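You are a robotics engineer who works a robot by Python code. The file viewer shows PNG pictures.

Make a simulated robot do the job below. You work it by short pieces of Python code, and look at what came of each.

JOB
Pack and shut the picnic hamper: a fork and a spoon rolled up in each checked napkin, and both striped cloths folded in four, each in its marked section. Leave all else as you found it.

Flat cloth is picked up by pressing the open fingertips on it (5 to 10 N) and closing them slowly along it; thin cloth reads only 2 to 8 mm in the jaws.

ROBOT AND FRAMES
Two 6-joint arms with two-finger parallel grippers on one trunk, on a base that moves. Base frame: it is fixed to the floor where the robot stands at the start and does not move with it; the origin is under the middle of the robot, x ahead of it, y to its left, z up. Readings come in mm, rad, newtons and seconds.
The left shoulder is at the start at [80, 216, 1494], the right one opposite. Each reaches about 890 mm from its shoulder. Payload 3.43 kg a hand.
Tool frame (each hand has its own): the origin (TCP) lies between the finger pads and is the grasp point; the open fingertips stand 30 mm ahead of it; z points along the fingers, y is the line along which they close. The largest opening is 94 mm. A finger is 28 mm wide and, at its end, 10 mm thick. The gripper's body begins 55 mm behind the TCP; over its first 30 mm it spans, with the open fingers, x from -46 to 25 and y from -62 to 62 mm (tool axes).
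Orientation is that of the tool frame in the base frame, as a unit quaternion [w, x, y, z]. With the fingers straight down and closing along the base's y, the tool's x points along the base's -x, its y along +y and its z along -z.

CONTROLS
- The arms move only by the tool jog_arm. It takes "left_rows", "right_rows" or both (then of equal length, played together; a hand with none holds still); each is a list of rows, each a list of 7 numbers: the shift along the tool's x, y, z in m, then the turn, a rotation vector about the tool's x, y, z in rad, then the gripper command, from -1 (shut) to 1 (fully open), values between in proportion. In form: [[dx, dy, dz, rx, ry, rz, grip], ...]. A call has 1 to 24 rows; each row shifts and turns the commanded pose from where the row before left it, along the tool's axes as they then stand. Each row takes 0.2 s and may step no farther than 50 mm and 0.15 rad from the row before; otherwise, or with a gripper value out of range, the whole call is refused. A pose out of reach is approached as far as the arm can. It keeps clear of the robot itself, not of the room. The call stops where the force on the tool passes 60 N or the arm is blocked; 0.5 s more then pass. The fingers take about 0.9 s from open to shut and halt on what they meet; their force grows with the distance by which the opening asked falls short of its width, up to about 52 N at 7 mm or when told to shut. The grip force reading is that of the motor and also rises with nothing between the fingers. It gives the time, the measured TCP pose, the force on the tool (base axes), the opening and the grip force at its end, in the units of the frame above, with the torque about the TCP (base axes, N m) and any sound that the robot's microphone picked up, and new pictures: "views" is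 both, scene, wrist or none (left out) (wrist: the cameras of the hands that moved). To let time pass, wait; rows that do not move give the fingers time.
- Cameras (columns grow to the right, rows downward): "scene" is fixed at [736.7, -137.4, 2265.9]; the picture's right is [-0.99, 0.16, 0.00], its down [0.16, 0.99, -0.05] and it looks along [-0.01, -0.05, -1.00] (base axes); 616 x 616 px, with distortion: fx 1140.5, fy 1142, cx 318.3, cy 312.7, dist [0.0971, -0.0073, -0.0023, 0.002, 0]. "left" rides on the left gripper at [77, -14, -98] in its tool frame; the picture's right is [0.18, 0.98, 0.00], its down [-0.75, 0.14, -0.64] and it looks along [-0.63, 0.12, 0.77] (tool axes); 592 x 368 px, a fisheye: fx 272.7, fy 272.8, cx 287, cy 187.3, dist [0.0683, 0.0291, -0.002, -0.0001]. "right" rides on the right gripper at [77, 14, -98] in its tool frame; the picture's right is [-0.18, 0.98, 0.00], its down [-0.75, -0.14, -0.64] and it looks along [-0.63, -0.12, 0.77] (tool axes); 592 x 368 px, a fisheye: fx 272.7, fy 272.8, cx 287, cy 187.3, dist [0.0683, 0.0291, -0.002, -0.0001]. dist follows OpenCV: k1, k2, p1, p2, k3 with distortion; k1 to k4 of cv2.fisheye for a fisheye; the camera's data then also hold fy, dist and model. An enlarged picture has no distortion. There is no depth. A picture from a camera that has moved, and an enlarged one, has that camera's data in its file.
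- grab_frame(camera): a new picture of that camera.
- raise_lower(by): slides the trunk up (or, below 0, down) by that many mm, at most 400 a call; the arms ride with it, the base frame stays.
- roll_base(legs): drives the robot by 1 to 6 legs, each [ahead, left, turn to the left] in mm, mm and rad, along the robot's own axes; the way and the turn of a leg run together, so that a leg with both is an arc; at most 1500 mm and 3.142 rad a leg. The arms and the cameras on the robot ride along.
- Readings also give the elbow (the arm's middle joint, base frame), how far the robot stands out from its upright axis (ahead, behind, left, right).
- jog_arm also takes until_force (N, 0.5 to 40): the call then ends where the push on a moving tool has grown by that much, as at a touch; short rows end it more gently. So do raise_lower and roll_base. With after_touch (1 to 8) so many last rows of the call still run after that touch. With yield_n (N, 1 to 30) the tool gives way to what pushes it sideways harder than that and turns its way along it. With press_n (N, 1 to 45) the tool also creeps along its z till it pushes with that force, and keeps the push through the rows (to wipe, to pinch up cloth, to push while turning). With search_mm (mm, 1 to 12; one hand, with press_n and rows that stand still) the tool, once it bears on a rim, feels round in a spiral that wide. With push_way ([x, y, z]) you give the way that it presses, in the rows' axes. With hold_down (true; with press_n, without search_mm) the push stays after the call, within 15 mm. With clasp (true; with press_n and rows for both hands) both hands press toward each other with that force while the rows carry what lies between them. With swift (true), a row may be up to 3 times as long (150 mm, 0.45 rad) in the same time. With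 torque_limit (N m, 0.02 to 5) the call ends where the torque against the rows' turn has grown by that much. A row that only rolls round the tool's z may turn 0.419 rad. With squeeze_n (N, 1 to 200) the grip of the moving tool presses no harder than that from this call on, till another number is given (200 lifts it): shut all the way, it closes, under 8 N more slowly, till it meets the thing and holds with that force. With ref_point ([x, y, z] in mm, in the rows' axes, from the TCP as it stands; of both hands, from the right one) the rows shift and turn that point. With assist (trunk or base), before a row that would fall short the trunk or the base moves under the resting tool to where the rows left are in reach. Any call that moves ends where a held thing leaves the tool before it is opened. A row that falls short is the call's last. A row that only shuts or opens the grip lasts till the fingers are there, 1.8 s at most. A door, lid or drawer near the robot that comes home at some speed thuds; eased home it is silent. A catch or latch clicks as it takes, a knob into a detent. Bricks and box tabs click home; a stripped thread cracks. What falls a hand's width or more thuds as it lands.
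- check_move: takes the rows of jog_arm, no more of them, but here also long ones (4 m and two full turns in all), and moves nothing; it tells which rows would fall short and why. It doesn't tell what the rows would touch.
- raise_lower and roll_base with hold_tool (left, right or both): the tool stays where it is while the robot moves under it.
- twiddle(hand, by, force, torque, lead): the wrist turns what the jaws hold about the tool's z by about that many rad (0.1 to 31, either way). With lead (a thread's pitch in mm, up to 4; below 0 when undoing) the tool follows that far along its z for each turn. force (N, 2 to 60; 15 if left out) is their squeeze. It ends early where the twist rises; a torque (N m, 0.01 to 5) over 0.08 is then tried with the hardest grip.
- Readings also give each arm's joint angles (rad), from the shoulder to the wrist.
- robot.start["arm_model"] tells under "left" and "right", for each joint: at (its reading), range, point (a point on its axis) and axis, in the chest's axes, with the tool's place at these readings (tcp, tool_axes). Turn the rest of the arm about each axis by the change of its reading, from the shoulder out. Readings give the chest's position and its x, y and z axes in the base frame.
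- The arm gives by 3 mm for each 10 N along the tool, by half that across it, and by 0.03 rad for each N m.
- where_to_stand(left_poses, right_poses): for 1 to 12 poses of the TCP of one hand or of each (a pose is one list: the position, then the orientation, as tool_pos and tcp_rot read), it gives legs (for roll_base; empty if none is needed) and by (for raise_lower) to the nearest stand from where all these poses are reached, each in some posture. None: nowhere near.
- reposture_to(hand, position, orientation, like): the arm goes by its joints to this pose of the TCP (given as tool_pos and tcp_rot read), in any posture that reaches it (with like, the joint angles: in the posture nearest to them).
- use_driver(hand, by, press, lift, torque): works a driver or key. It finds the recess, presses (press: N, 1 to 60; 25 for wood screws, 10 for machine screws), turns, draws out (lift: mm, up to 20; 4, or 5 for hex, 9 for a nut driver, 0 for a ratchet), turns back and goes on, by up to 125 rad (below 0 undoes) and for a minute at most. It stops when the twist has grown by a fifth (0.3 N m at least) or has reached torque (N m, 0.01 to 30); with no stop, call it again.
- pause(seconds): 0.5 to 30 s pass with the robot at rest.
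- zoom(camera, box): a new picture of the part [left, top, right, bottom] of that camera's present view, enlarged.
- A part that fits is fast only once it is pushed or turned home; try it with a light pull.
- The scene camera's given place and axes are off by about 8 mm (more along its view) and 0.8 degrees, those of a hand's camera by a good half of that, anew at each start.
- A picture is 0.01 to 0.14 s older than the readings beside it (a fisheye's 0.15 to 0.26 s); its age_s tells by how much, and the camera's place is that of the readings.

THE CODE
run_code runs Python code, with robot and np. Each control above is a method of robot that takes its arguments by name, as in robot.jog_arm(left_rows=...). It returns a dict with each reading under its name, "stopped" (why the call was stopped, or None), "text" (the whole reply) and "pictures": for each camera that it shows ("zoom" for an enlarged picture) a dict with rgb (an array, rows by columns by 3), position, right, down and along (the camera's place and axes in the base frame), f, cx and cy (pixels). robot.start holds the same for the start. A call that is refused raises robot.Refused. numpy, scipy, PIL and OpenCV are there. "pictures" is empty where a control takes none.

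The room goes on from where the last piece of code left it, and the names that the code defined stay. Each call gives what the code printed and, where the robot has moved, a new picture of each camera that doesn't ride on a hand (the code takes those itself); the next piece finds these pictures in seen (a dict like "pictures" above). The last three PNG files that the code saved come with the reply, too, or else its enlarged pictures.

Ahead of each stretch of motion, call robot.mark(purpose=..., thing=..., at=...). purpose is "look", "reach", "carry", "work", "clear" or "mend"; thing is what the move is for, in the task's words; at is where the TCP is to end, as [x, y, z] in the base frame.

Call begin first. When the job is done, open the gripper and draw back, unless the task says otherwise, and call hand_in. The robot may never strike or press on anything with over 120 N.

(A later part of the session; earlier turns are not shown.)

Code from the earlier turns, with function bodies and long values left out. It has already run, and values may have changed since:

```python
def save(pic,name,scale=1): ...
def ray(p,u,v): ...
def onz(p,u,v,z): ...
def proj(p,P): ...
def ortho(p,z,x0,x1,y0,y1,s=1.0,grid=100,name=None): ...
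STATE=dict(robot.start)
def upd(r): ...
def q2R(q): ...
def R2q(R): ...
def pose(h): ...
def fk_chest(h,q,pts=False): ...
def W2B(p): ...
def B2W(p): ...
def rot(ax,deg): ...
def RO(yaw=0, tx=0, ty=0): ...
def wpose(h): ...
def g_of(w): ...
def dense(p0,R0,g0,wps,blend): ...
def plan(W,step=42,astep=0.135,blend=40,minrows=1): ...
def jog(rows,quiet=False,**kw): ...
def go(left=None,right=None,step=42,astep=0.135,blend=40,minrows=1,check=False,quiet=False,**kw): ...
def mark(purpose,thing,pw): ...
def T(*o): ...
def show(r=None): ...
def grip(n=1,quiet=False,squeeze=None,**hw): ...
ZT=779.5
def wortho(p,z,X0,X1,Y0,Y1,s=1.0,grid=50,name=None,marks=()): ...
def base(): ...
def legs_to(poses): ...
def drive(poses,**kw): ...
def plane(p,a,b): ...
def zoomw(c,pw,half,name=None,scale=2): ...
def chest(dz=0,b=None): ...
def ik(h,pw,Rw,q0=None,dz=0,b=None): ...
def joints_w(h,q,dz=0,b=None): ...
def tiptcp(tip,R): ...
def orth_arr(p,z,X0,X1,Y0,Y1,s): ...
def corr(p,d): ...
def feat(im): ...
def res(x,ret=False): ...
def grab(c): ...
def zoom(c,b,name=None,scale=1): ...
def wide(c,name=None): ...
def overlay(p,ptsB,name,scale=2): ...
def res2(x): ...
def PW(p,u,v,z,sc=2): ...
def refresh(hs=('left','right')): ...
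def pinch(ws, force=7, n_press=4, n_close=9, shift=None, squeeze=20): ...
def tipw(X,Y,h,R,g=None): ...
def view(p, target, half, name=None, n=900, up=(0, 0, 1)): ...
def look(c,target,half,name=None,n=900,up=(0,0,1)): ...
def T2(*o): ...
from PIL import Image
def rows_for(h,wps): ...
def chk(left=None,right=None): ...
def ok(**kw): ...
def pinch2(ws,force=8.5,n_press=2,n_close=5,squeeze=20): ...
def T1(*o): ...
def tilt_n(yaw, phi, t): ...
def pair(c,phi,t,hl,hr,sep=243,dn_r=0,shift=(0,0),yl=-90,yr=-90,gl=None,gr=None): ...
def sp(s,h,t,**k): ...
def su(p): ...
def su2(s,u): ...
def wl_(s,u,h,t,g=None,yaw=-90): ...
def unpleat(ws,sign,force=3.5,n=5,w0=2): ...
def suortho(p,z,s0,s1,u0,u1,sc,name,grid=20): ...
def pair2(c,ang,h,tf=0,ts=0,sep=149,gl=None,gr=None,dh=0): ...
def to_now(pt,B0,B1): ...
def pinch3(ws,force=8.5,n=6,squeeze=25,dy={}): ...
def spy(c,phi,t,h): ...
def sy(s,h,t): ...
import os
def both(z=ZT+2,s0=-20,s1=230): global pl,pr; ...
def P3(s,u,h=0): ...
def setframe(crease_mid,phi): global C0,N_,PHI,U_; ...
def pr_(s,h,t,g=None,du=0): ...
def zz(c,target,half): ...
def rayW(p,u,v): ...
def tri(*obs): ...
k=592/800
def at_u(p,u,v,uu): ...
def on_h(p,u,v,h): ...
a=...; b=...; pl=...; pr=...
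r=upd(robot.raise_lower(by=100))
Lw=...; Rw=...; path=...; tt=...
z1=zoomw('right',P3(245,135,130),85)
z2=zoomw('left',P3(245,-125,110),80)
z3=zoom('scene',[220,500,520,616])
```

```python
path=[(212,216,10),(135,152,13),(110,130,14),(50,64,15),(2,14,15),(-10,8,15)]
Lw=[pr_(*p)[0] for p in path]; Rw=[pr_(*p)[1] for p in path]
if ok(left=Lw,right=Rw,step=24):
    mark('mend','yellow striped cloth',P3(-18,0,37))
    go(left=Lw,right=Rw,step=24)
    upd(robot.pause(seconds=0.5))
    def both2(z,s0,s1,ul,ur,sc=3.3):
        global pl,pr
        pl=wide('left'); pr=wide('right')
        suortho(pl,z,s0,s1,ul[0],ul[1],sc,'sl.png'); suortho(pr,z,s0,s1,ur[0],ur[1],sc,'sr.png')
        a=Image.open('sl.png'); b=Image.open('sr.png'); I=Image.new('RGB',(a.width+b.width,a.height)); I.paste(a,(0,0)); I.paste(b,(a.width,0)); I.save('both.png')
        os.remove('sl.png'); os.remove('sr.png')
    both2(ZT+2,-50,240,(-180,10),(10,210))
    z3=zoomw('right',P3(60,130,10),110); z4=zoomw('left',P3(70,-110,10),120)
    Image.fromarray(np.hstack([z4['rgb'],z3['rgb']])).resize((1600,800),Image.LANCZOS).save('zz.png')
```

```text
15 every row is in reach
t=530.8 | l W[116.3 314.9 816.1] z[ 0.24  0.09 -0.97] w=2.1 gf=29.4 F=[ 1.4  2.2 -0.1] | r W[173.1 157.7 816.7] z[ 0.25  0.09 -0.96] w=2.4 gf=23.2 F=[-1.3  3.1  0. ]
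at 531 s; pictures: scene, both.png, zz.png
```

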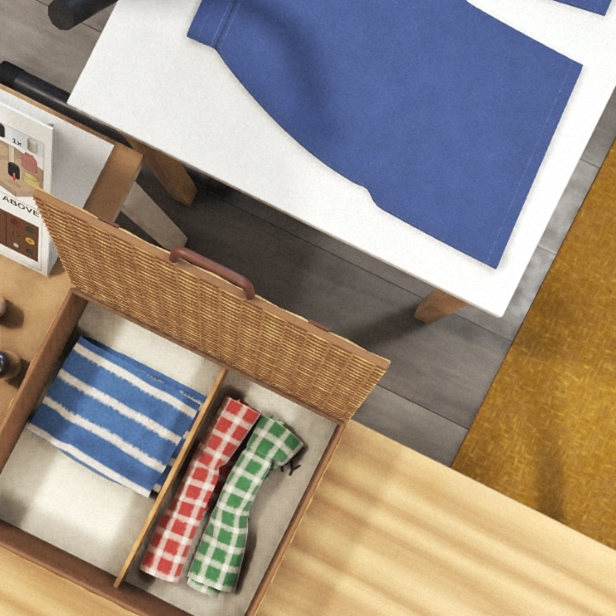

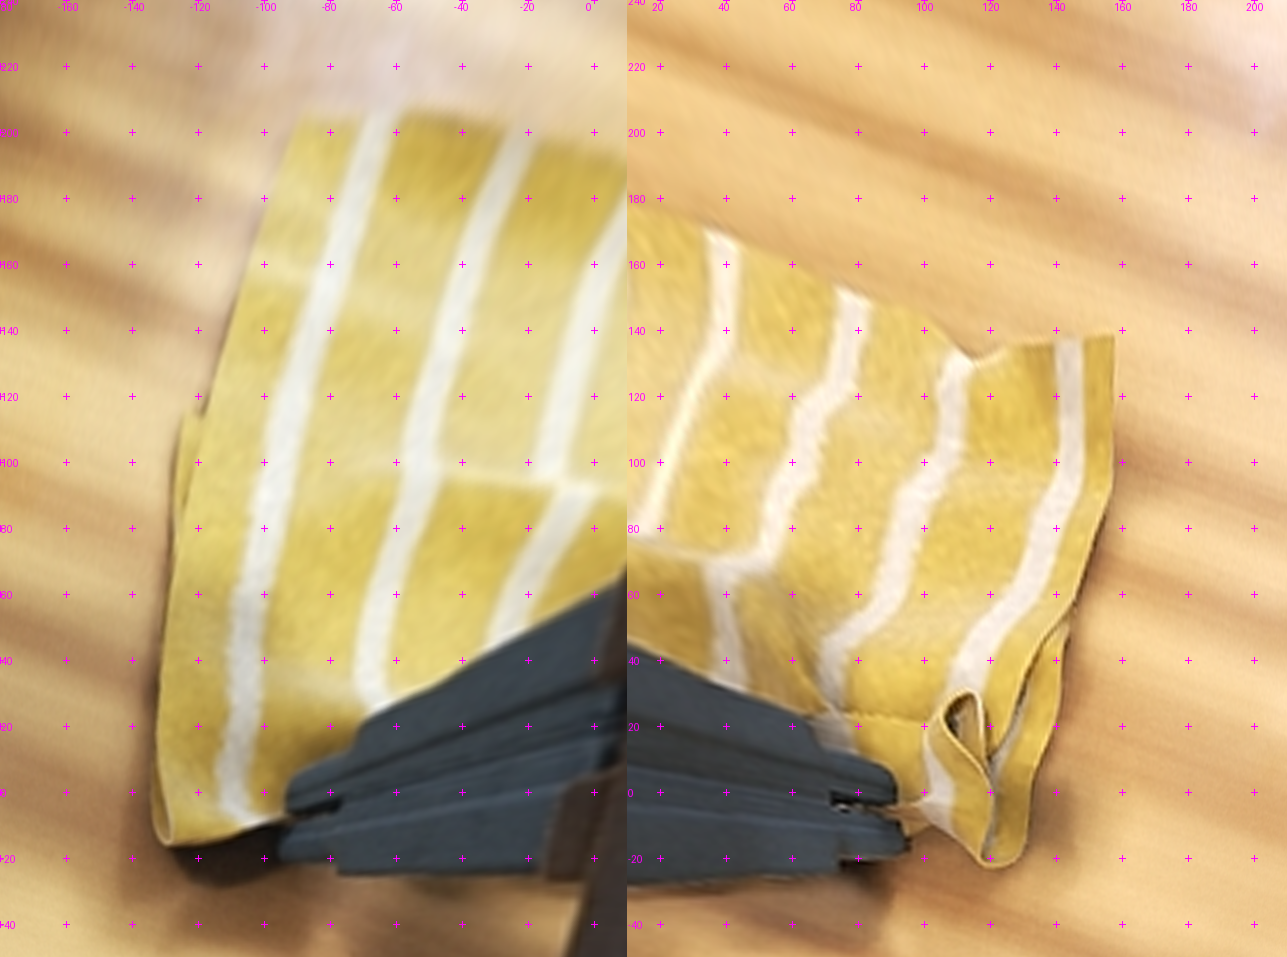

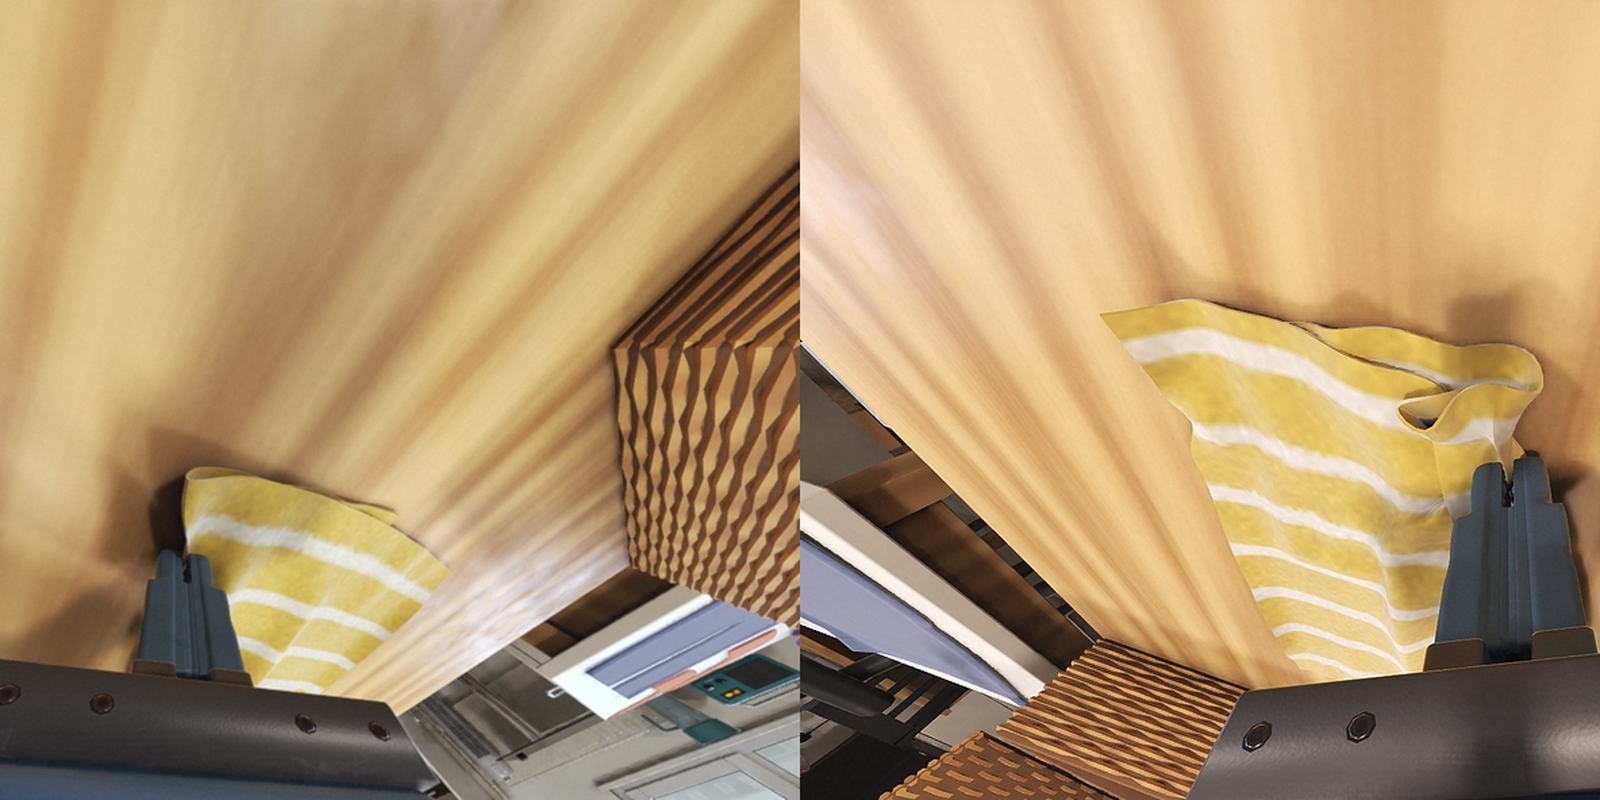

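```python
cL=su2(203,-89); cR=su2(138,158)
mark('mend','yellow striped cloth',[*((cL+cR)/2-np.array([28,0])),ZT+75])
grip(left=16,right=16,quiet=True)
up=pr_(-16,36,12,g_of(22))
phi=5.3; n_=np.array([np.cos(np.radians(phi)),np.sin(np.radians(phi))]); u_=np.array([n_[1],-n_[0]])
pL=cL-29*n_+12*u_; pR=cR-29*n_-14*u_
Lw=[up[0],tipw(*(su2(60,-85)),62,tilt_n(-90+14,14,6),g_of(36)),tipw(pL[0],pL[1],48,tilt_n(-90+phi,phi,0),g_of(44))]
Rw=[up[1],tipw(*(su2(35,105)),62,tilt_n(90+14,14,6),g_of(36)),tipw(pR[0],pR[1],48,tilt_n(90+phi,phi,0),g_of(44))]
print(pL,pR)
if ok(left=Lw,right=Rw,step=32):
    go(left=Lw,right=Rw,step=32)
    upd(robot.pause(seconds=0.5))
    setframe((cL+cR)/2,phi)
    both2(ZT+2,-50,230,(-190,0),(0,190))
```

```text
[293.70710522 380.16156242] [314.704425   151.71501792]
7 every row is in reach
t=534.7 | l W[293.2 380.7 857.7] z[ 0.  0. -1.] w=45.1 gf=0.0 F=[-1.1  1.3  0.8] | r W[314.9 151.8 857. ] z[-0.  0. -1.] w=43.8 gf=0.1 F=[-1.1  1.5 -1. ]
at 535 s; pictures: scene, both.png
```

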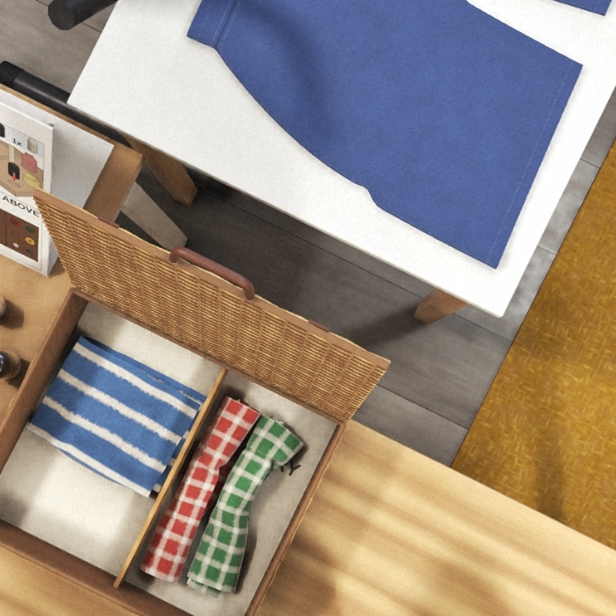

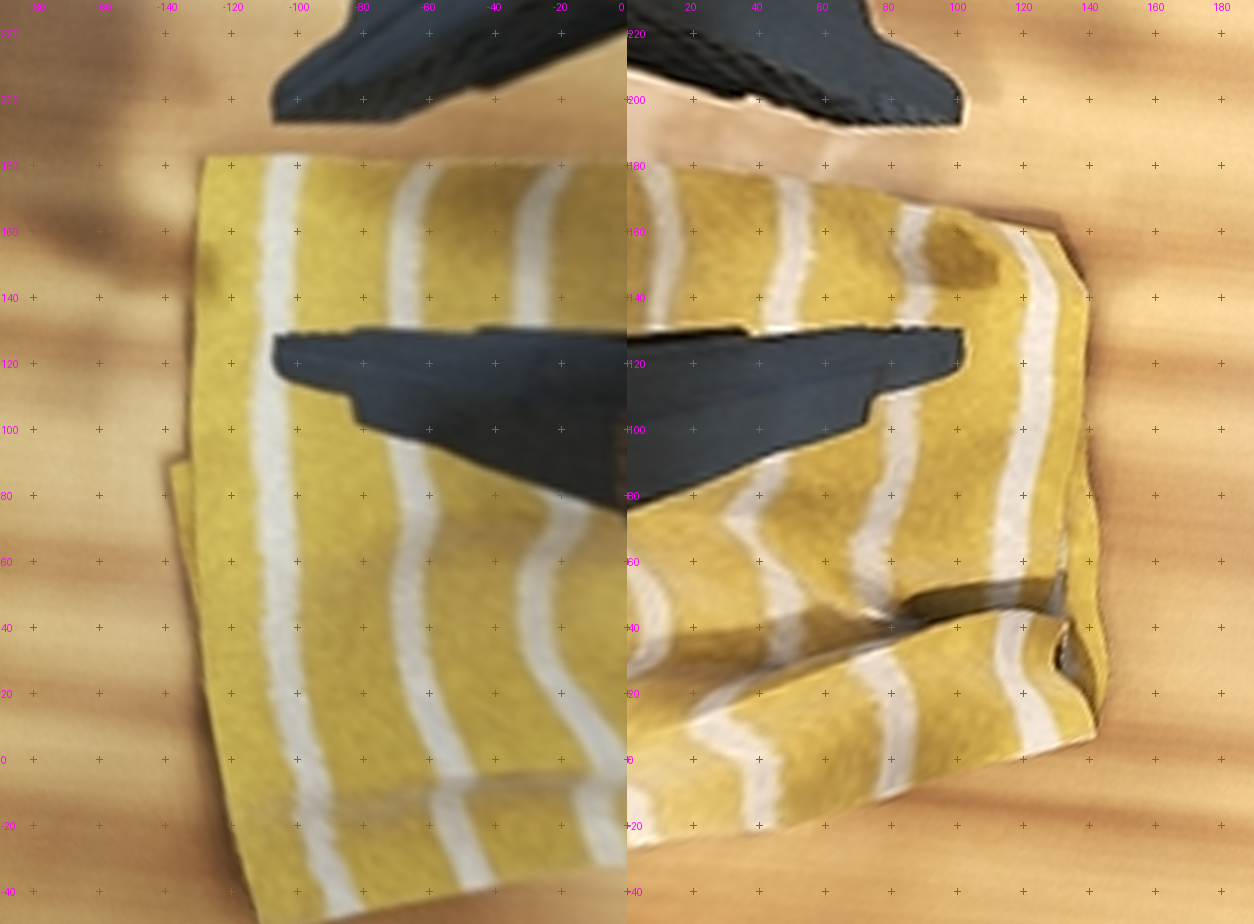

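```python
a=look('right',P3(150,130,5),36,None); b=look('right',P3(90,130,5),60,None)
Image.fromarray(np.hstack([a['rgb'],b['rgb']])).resize((1600,800),Image.LANCZOS).save('zz.png')
print('prev view', [on_h(z3,(1100-800)*k,315*k,h) for h in (0,10,20)], [on_h(z3,(1187-800)*k,298*k,h) for h in (0,10,20)])
ap=a
```

```text
prev view [array([187.5, 125.9]), array([172.7, 130.5]), array([157.8, 135.1])] [array([143.8, 137.3]), array([132.4, 141. ]), array([121.1, 144.7])]
at 535 s; pictures: zz.png
```

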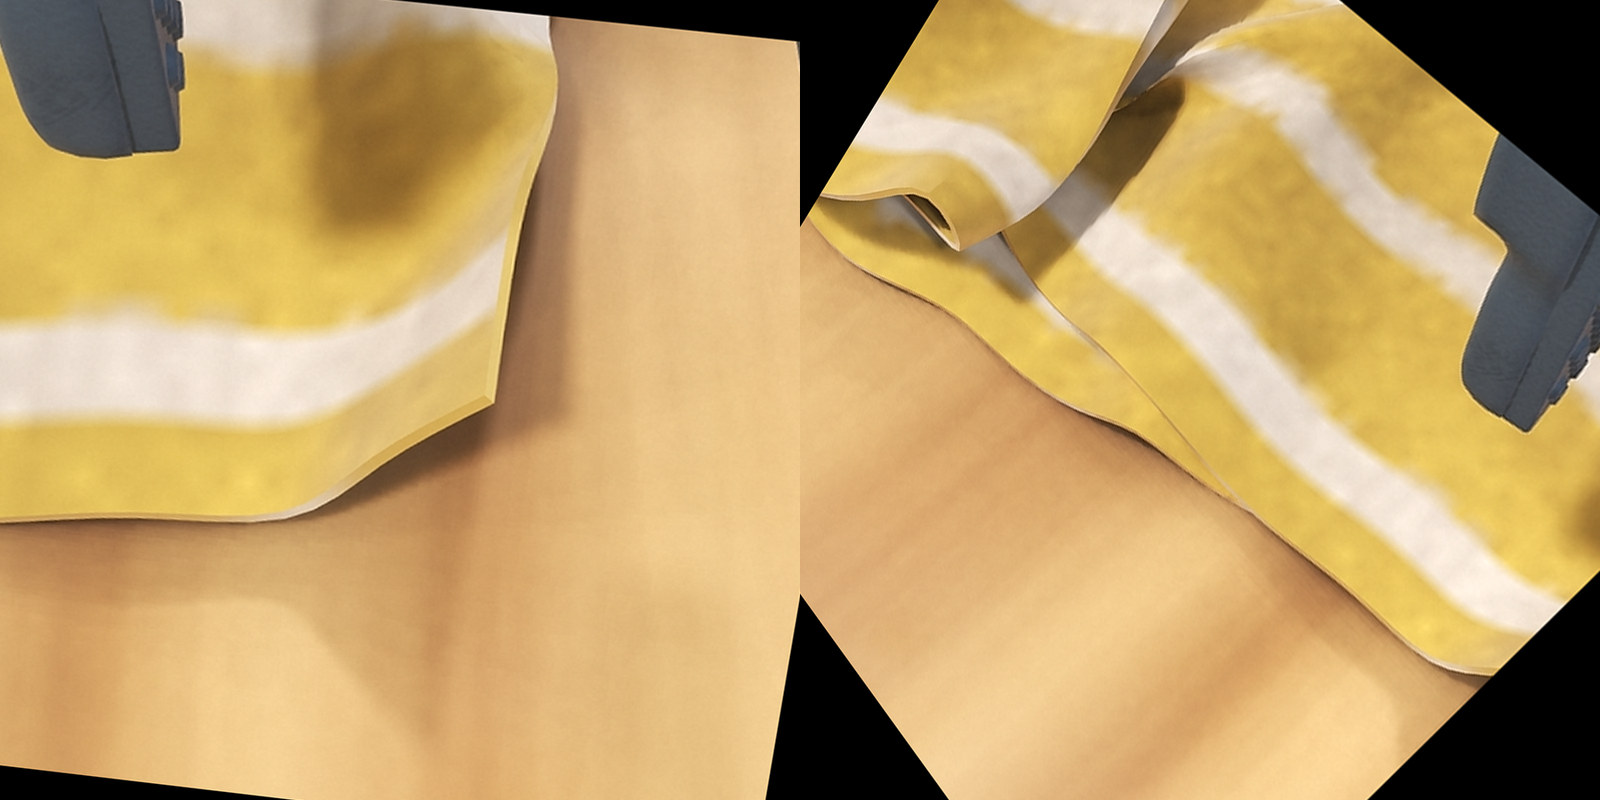

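```python
x,e=tri((z3,(1100-800)*k,315*k),(ap,492*900/800,402*900/800)); print('corner',su(x),x[2]-ZT,e)
print('hinge',on_h(ap,300*900/800,515*900/800,1),'edge base',on_h(ap,556*900/800,80*900/800,1))
mark('mend','yellow striped cloth',P3(152,5,34))
Lw=[wl_(153,-117,14,0,g_of(44)),wl_(153,-117,3.5,0,g_of(44))]
Rw=[wl_(152,131,22,0,g_of(40),yaw=90),wl_(151,131,4.5,0,g_of(40),yaw=90)]
if ok(left=Lw,right=Rw,step=18):
    go(left=Lw,right=Rw,step=18,blend=5)
    upd(robot.pause(seconds=0.5))
    a=look('left',P3(153,-120,5),42,None); b=look('right',P3(151,130,8),42,None)
    Image.fromarray(np.hstack([a['rgb'],b['rgb']])).resize((1400,700),Image.LANCZOS).save('zz.png')
```

```text
corner [157.1 136. ] 20.220070866084825 [0.7, 0.7]
hinge [140.5 139. ] edge base [167.4  95.2]
3 every row is in reach
t=536.8 | l W[290.1 380.5 813.1] z[ 0.  0. -1.] w=43.0 gf=0.1 F=[-0.9  0.1  0.2] | r W[310.8 133.9 814.3] z[ 0.   -0.01 -1.  ] w=39.5 gf=0.0 F=[-1.1  1.5  1.7]
at 537 s; pictures: scene, zz.png
```

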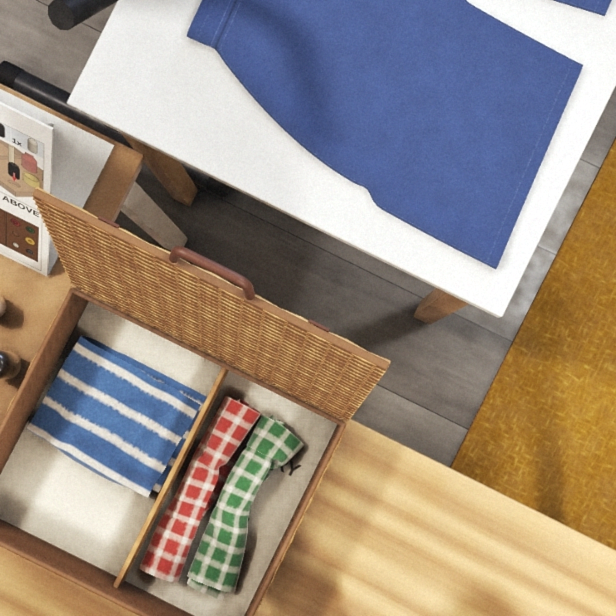

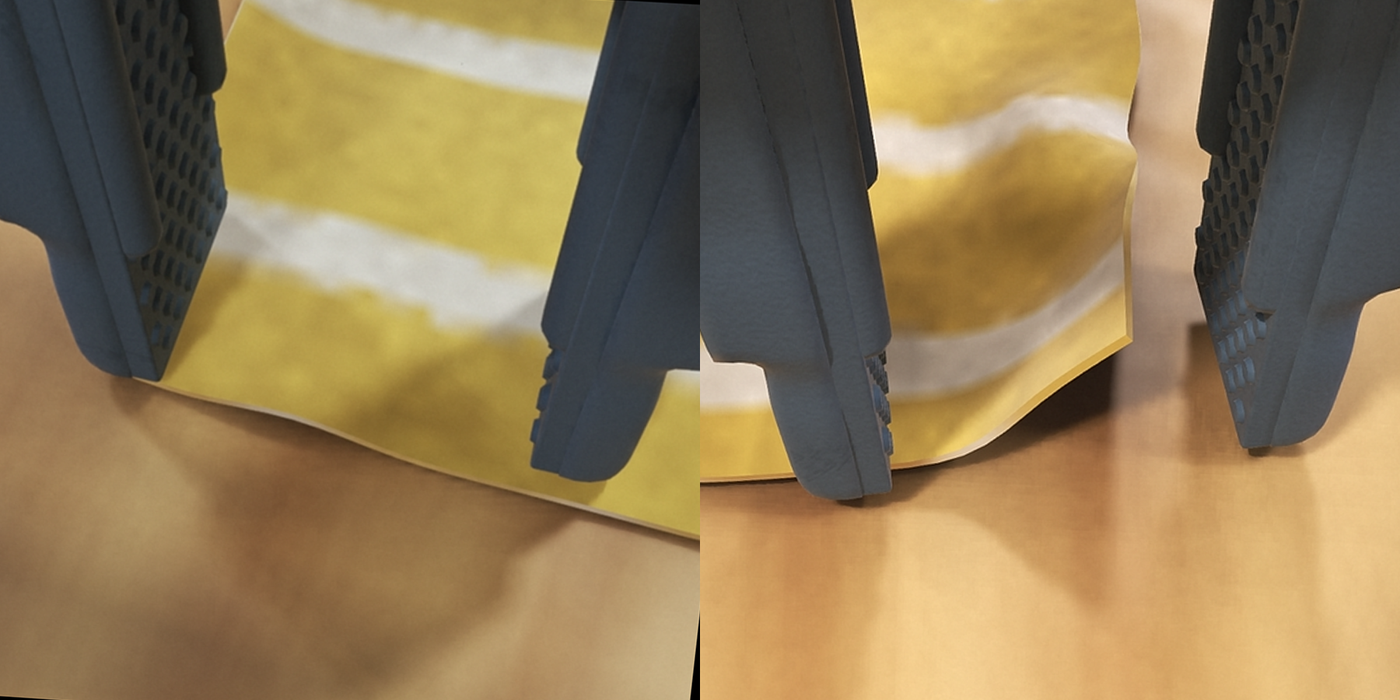

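```python
rows=[[0,0.0022,0,0,0,0,g_of(40*(1-(i+1)/4))] for i in range(4)]+[[0,0,0,0,0,0,-1.]]*2
jog({'right':rows},squeeze_n=20)
r=pinch({'left':43},force=9,n_press=3,n_close=6)
upd(robot.pause(seconds=0.5))
a=look('left',P3(153,-120,8),42,None); b=look('right',P3(142,130,8),42,None)
Image.fromarray(np.hstack([a['rgb'],b['rgb']])).resize((1400,700),Image.LANCZOS).save('zz.png')
```

```text
t=539.1 | l W[290.2 380.5 813.3] z[ 0.  0. -1.] w=43.0 gf=0.1 F=[-0.9  0.1  0.1] | r W[302.7 133.5 814.1] z[ 0. -0. -1.] w=7.3 gf=0.2 F=[ 0.   1.1 -0.1] 
   {'left_mean force': [0.69, 0.63, 0.15], 'right_mean force': [0.83, -1.52, 0.16]}
t=548.1 | l W[292.8 379.4 811.5] z[ 0. -0. -1.] w=2.4 gf=21.7 F=[0.  0.1 8. ] | r W[301.7 133.4 814.6] z[ 0. -0. -1.] w=1.8 gf=21.7 F=[-0.3  2.3  0.4] 
   {'left_mean force': [0.6, 0.07, 8.74], 'right_mean force': [2.1, -0.94, 0.25]}
at 549 s; pictures: scene, zz.png
```

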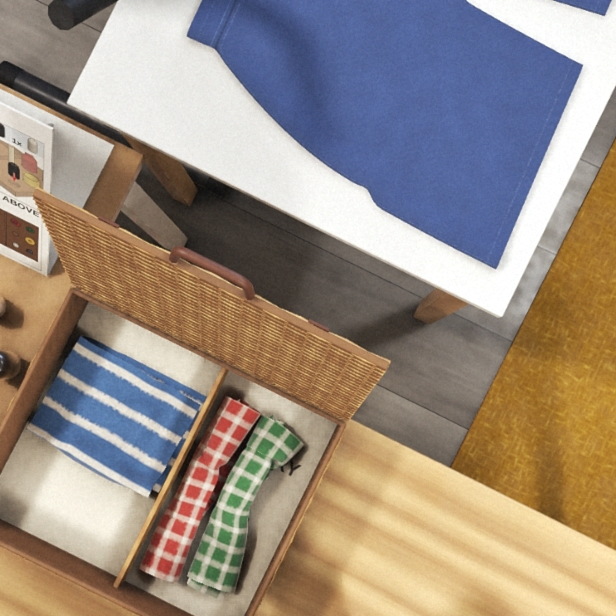

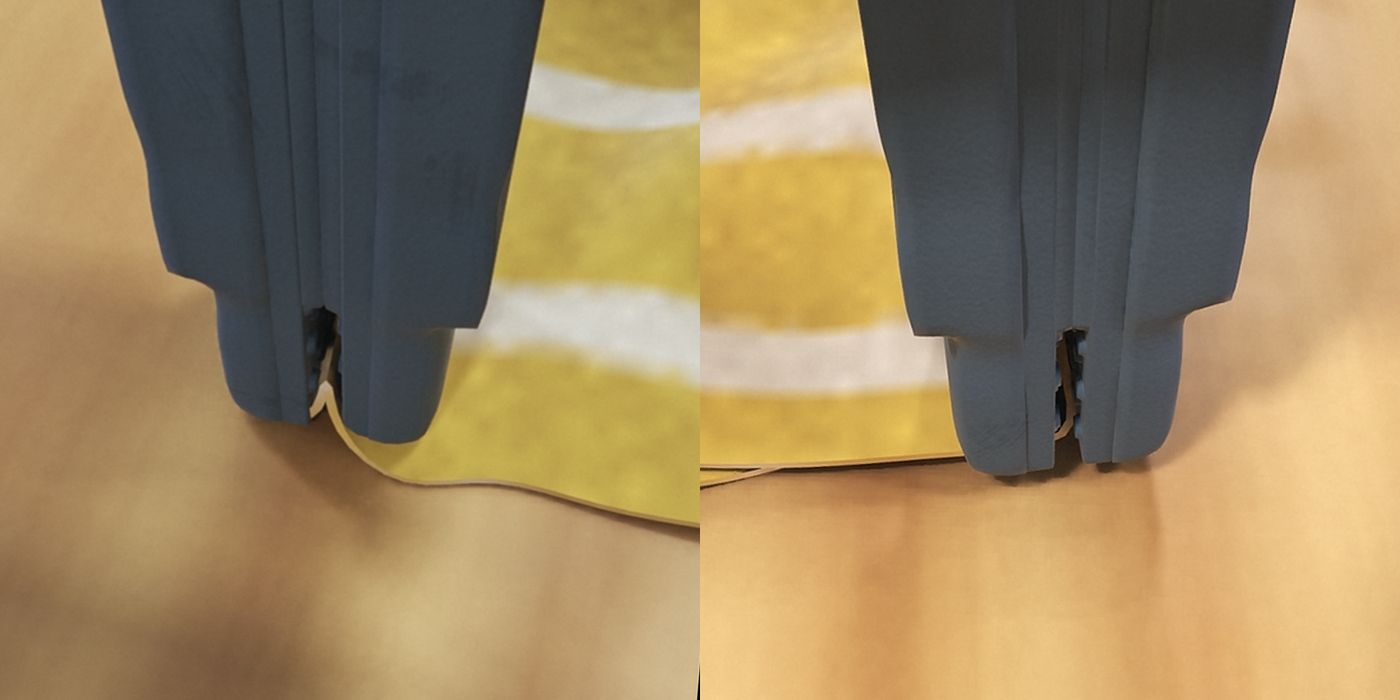

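```python
sl=su2(90,-139); phi=14.5
setframe(sl+136*np.array([np.sin(np.radians(phi)),-np.cos(np.radians(phi))]),phi)
print(su(wpose('left')[0]),su(wpose('right')[0]),STATE['chest position'])
for tt in (18,24,30):
    Lw=[wl_(232,-108,40,2),wl_(195,-112,115,6),wl_(115,-118,180,12),wl_(45,-121,192,tt-2),wl_(-14,-122,152,tt)]
    Rw=[wl_(185,134,38,2,yaw=90),wl_(160,131,102,6,yaw=90),wl_(103,127,168,12,yaw=90),wl_(42,125,196,tt-2,yaw=90),wl_(-14,125,165,tt,yaw=90)]
    if ok(left=Lw,right=Rw,step=26): break
else: raise SystemExit
mark('work','yellow striped cloth',P3(-25,0,188))
go(left=Lw,right=Rw,step=26); TT=tt
upd(robot.pause(seconds=0.6))
both2(ZT+2,-50,230,(-190,0),(0,190))
z3=zoomw('right',P3(70,135,20),135); z4=zoomw('left',P3(70,-135,20),135)
Image.fromarray(np.hstack([z4['rgb'],z3['rgb']])).resize((1600,800),Image.LANCZOS).save('zz.png')
```

```text
[ 245.4 -102. ] [192.5 138.5] [1106.2, 634.0, 1464.7]
15 left hand would fall short: row 14, 15 (row 14: the arm would meet the robot's body; short by 11.0 mm and 0.0 rad; no clear posture reaches the last pose from here; it does with the base -100.0 mm ahead and 0.0 to the left; it does with the tool turned by [0.244, -0.087, 0.0] rad about the base axes; with assist the robot looks for a place from which the rows are in reach)
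15 left hand would fall short: row 13, 14, 15 (row 13: the arm would meet the robot's body; short by 9.0 mm and 0.0 rad; no clear posture reaches the last pose from here; it does with the base -100.0 mm ahead and 0.0 to the left; it does with the tool turned by [0.227, 0.087, -0.07] rad about the base axes; with assist the robot looks for a place from which the rows are in reach)
right hand would fall short: row 15 (row 15: the arm would meet the robot's body; short by 17.0 mm and 0.017 rad; the last pose is in reach with the trunk moved by -100.0 mm; with assist the robot looks for a place from
15 left hand would fall short: row 12, 13, 14, 15 (row 12: the arm would meet the robot's body; short by 3.0 mm and 0.017 rad; no clear posture reaches the last pose from here; it does with the base -100.0 mm ahead and 0.0 to the left; it does with the tool turned by [0.489, -0.192, 0.0] rad about the base axes; with assist the robot looks for a place from which the rows are in reach)
right hand would fall short: row 14, 15 (row 14: the arm would meet the robot's body; short by 17.0 mm and 0.017 rad; no clear posture reaches the last pose from here; it does with the base -71.0 mm ahead and 71.0 t
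Traceback (most recent call last):
  File "code186", line 8, in <module>
    else: raise SystemExit
          ^^^^^^^^^^^^^^^^
SystemExit
at 549 s; pictures: scene
```

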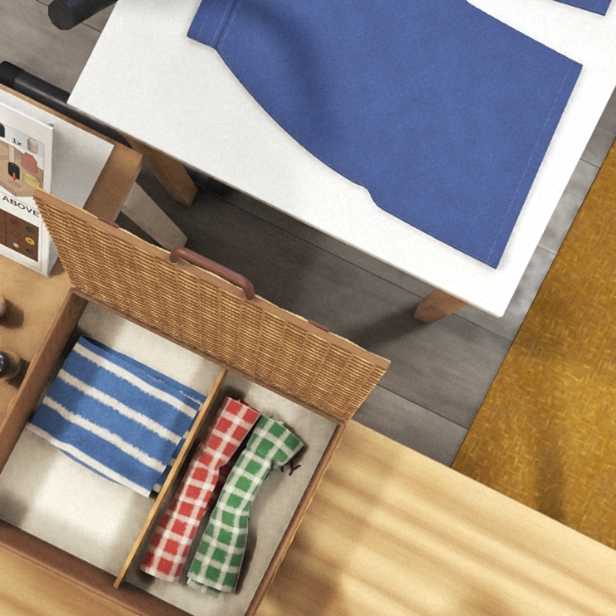

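```python
good=None
for tt,se in ((13,-10),(10,-10),(13,0),(10,3),(14,10)):
    Lw=[wl_(232,-108,40,2),wl_(195,-112,115,6),wl_(115,-118,180,11),wl_(48,-121,190,13),wl_(se,-122,150,tt)]
    Rw=[wl_(185,134,38,2,yaw=90),wl_(160,131,102,6,yaw=90),wl_(103,127,168,11,yaw=90),wl_(45,125,195,13,yaw=90),wl_(se,125,163,tt,yaw=90)]
    print(tt,se)
    if ok(left=Lw,right=Rw,step=26): good=(tt,se); break
```

```text
13 -10
14 left hand would fall short: row 14 (row 14: the arm would meet the robot's body; short by 11.0 mm and 0.0 rad; no clear posture reaches the last pose from here; it does with the base -100.0 mm ahead and 0.0 to the left; it does with the tool turned by [0.244, -0.087, 0.0] rad about the base axes; with assist the robot looks for a place from which the rows are in reach)
10 -10
14 every row is in reach
at 549 s; pictures: scene
```

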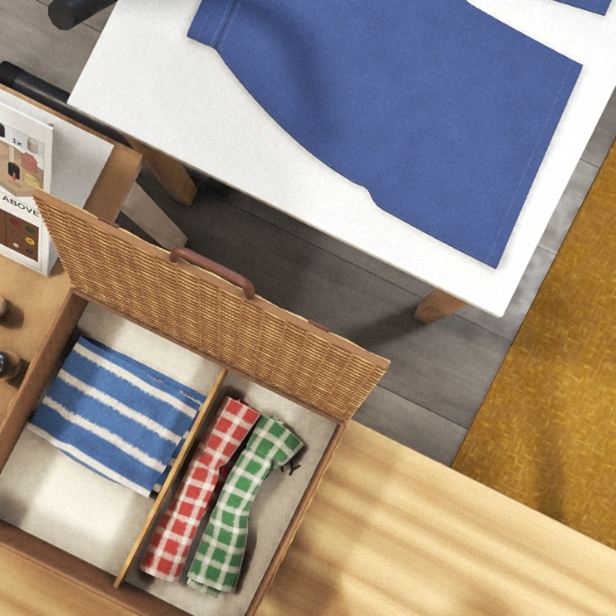

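```python
mark('work','yellow striped cloth',P3(-15,0,186))
go(left=Lw,right=Rw,step=26)
upd(robot.pause(seconds=0.6))
both2(ZT+2,-50,230,(-190,0),(0,190))
z3=zoomw('right',P3(70,135,20),135); z4=zoomw('left',P3(70,-135,20),135)
Image.fromarray(np.hstack([z4['rgb'],z3['rgb']])).resize((1600,800),Image.LANCZOS).save('zz.png')
```

```text
t=552.0 | l W[ 33.2 334.8 955.2] z[ 0.17  0.04 -0.98] w=2.4 gf=21.4 F=[ 0.7  0.5 -0.4] | r W[ 98.4  93.9 972.4] z[ 0.16  0.04 -0.99] w=1.8 gf=21.3 F=[-2.2  2.6 -0.3]
at 553 s; pictures: scene, both.png, zz.png
```

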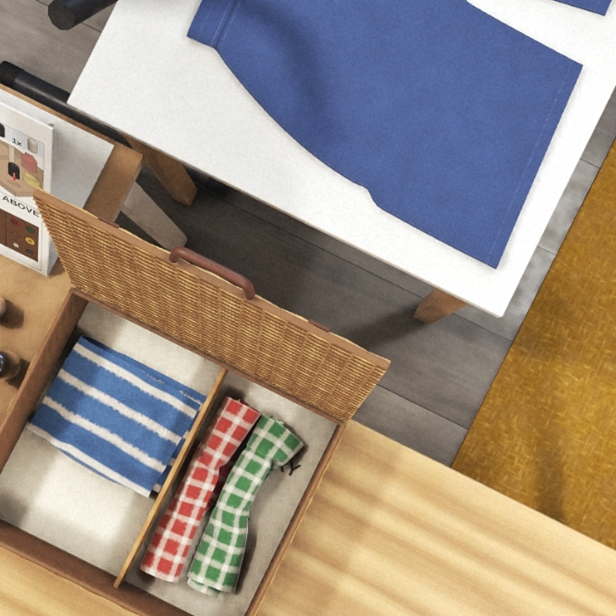

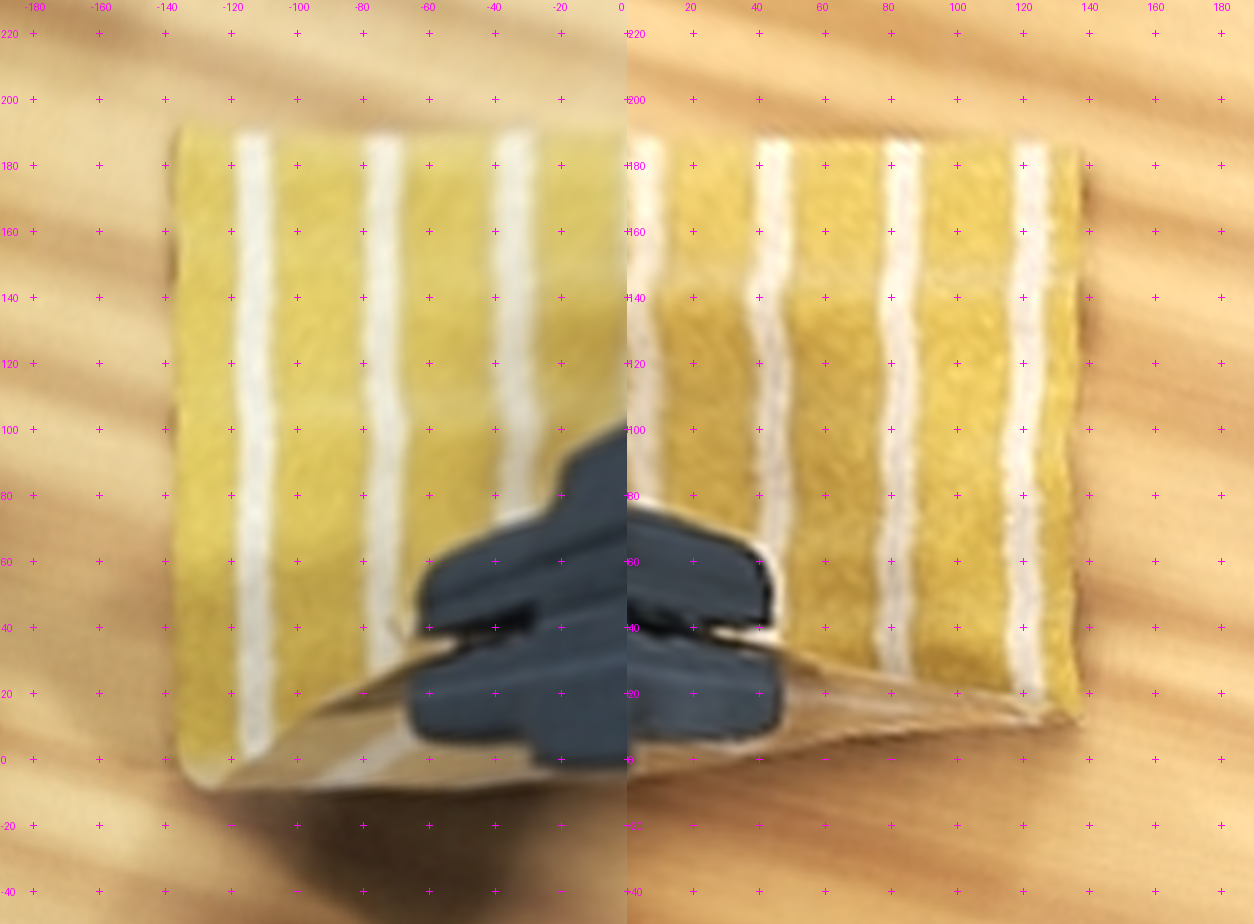

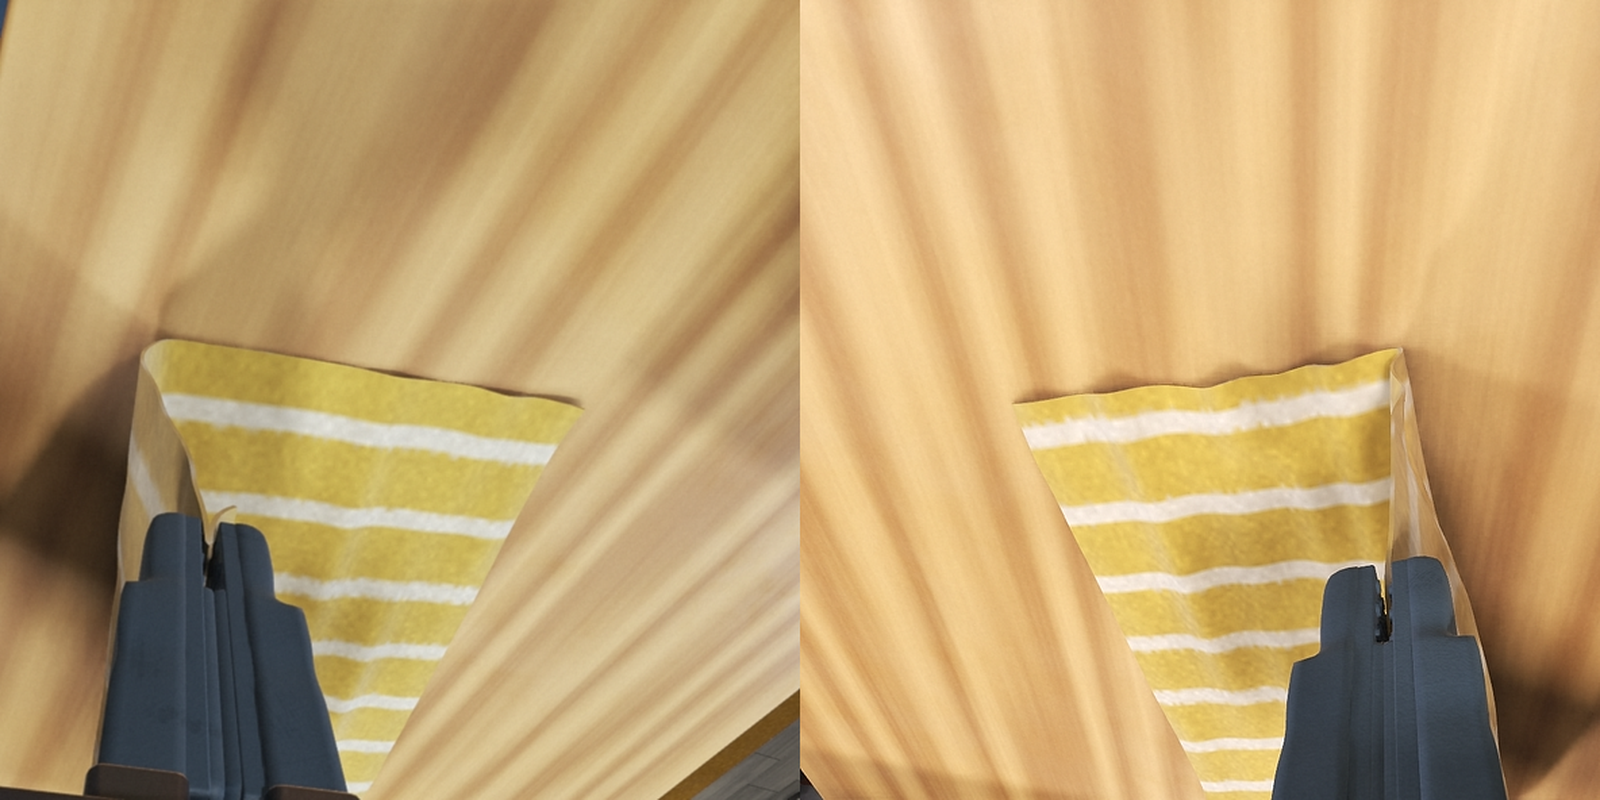

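```python
print(su(wpose('left')[0]),su(wpose('right')[0]))
Lw=[wl_(30,-122,140,10),wl_(75,-122.5,118,12),wl_(118,-123,80,13),wl_(154,-123,33,10),wl_(159,-123,13,4)]
Rw=[wl_(30,126,152,10,yaw=90),wl_(79,127,127,10,yaw=90),wl_(124,128,86,8,yaw=90),wl_(162,129,35,2,yaw=90),wl_(167,129,14,-4,yaw=90)]
if ok(left=Lw,right=Rw,step=22):
    mark('work','yellow striped cloth',P3(163,0,43))
    go(left=Lw,right=Rw,step=22)
    upd(robot.pause(seconds=0.6))
    both2(ZT+2,-30,230,(-190,-40),(40,190),3.6)
    a=look('left',P3(160,-130,5),48,None); b=look('right',P3(165,135,5),48,None)
    Image.fromarray(np.hstack([a['rgb'],b['rgb']])).resize((1400,700),Image.LANCZOS).save('zz.png')
```

```text
[ -16.7 -123.7] [-14.  125.8]
12 every row is in reach
t=556.0 | l W[201.1 377.7 821.9] z[ 0.07  0.02 -1.  ] w=2.4 gf=21.6 F=[-0.2 -0.  -1.7] | r W[276.7 137.8 823.7] z[-0.07 -0.02 -1.  ] w=1.8 gf=21.8 F=[-0.4  1.7 -0.4]
at 557 s; pictures: scene, both.png, zz.png
```

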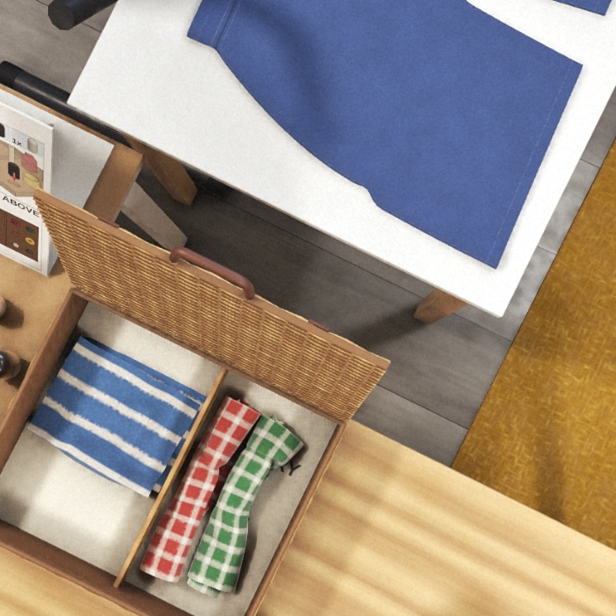

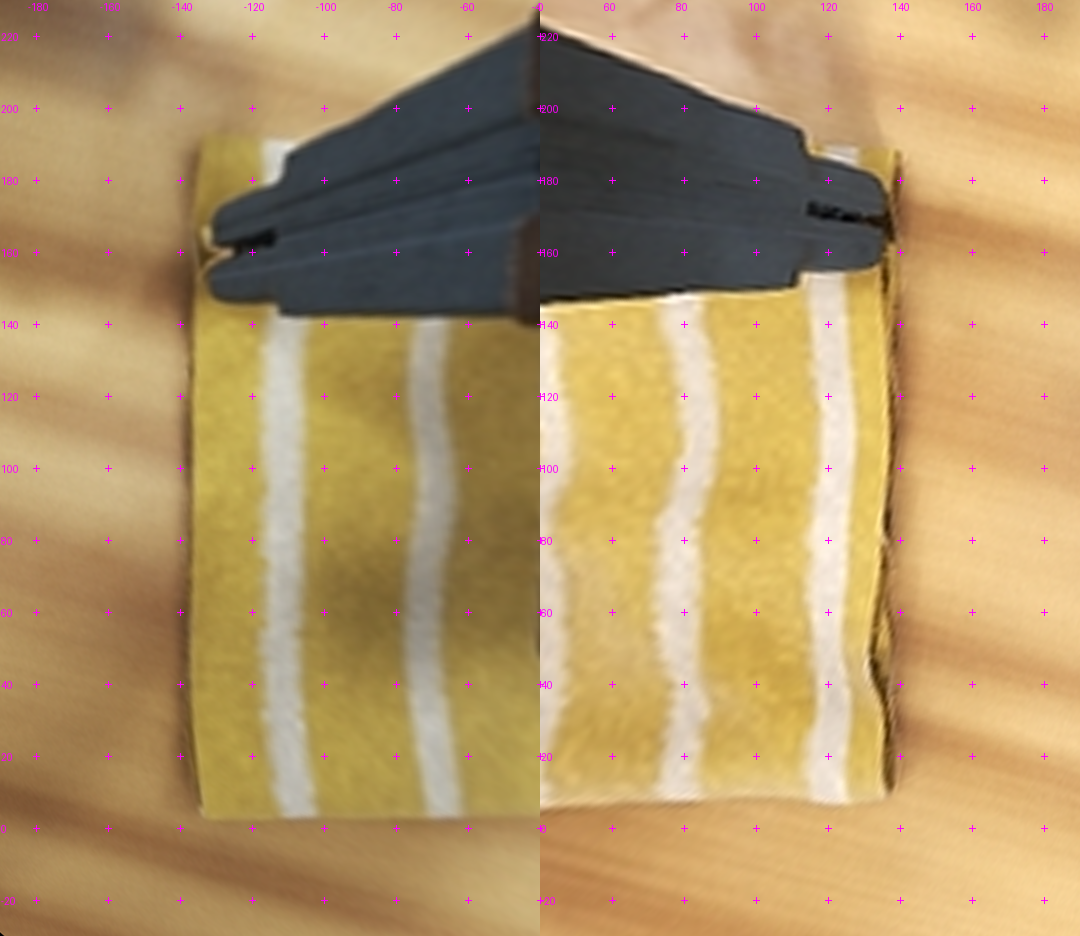

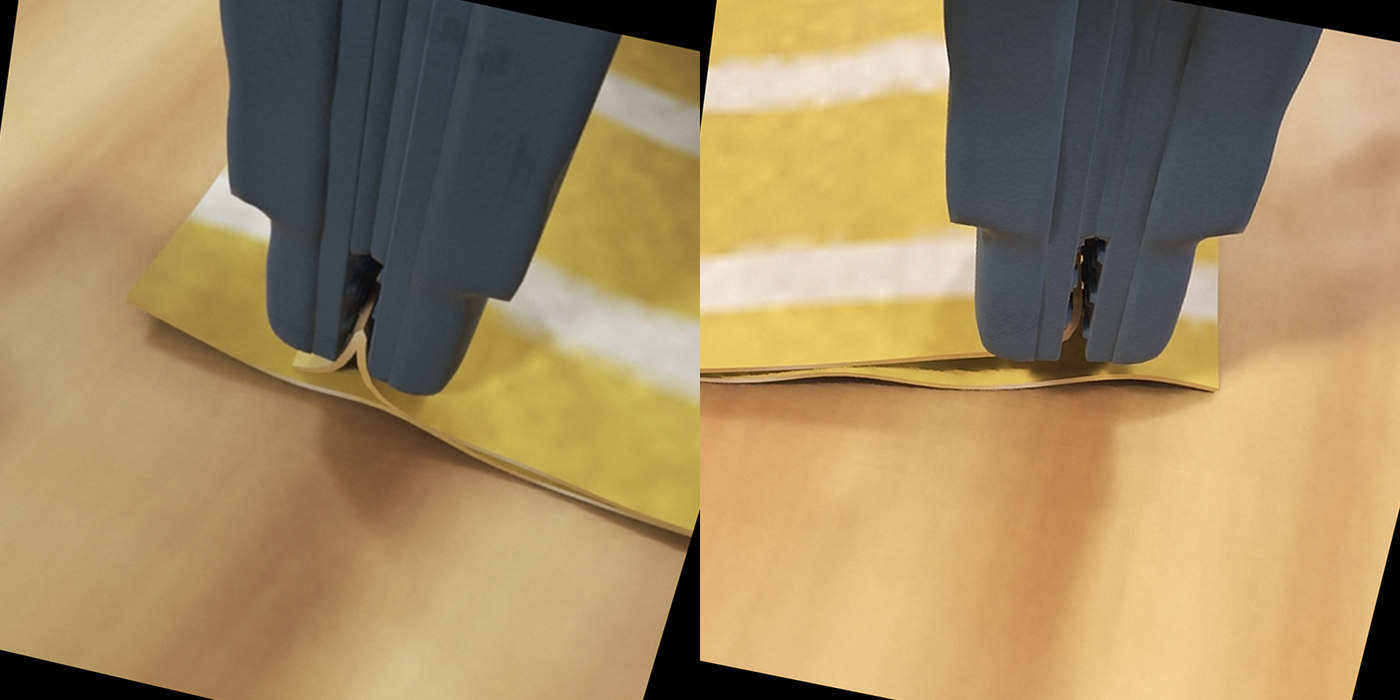

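```python
mark('work','yellow striped cloth',P3(176,0,33))
r=go(left=[wl_(160,-123.5,5,0)],right=[wl_(167,129.5,5,0,yaw=90)],step=8,minrows=2)
r=unpleat({'left':30,'right':24},{'left':1,'right':-1},force=6)
upd(robot.pause(seconds=0.5))
both2(ZT+2,-30,230,(-190,-40),(40,190),3.6)
a=look('left',P3(170,-130,5),48,None); b=look('right',P3(175,135,5),48,None)
Image.fromarray(np.hstack([a['rgb'],b['rgb']])).resize((1400,700),Image.LANCZOS).save('zz.png')
```

```text
t=557.5 | l W[204.6 379.4 814.9] z[ 0. -0. -1.] w=2.4 gf=21.3 F=[0.2 0.5 1.4] | r W[274.7 135.5 815.3] z[ 0. -0. -1.] w=1.8 gf=21.4 F=[-0.9  2.6 -0.1] 
t=559.9 | l W[218.2 382.3 812.6] z[ 0. -0. -1.] w=29.4 gf=0.0 F=[-2.  -1.1  2.6] | r W[285.1 138.5 811.9] z[-0. -0. -1.] w=24.1 gf=0.6 F=[-4.2 -0.1  5.1]
at 560 s; pictures: scene, both.png, zz.png
```

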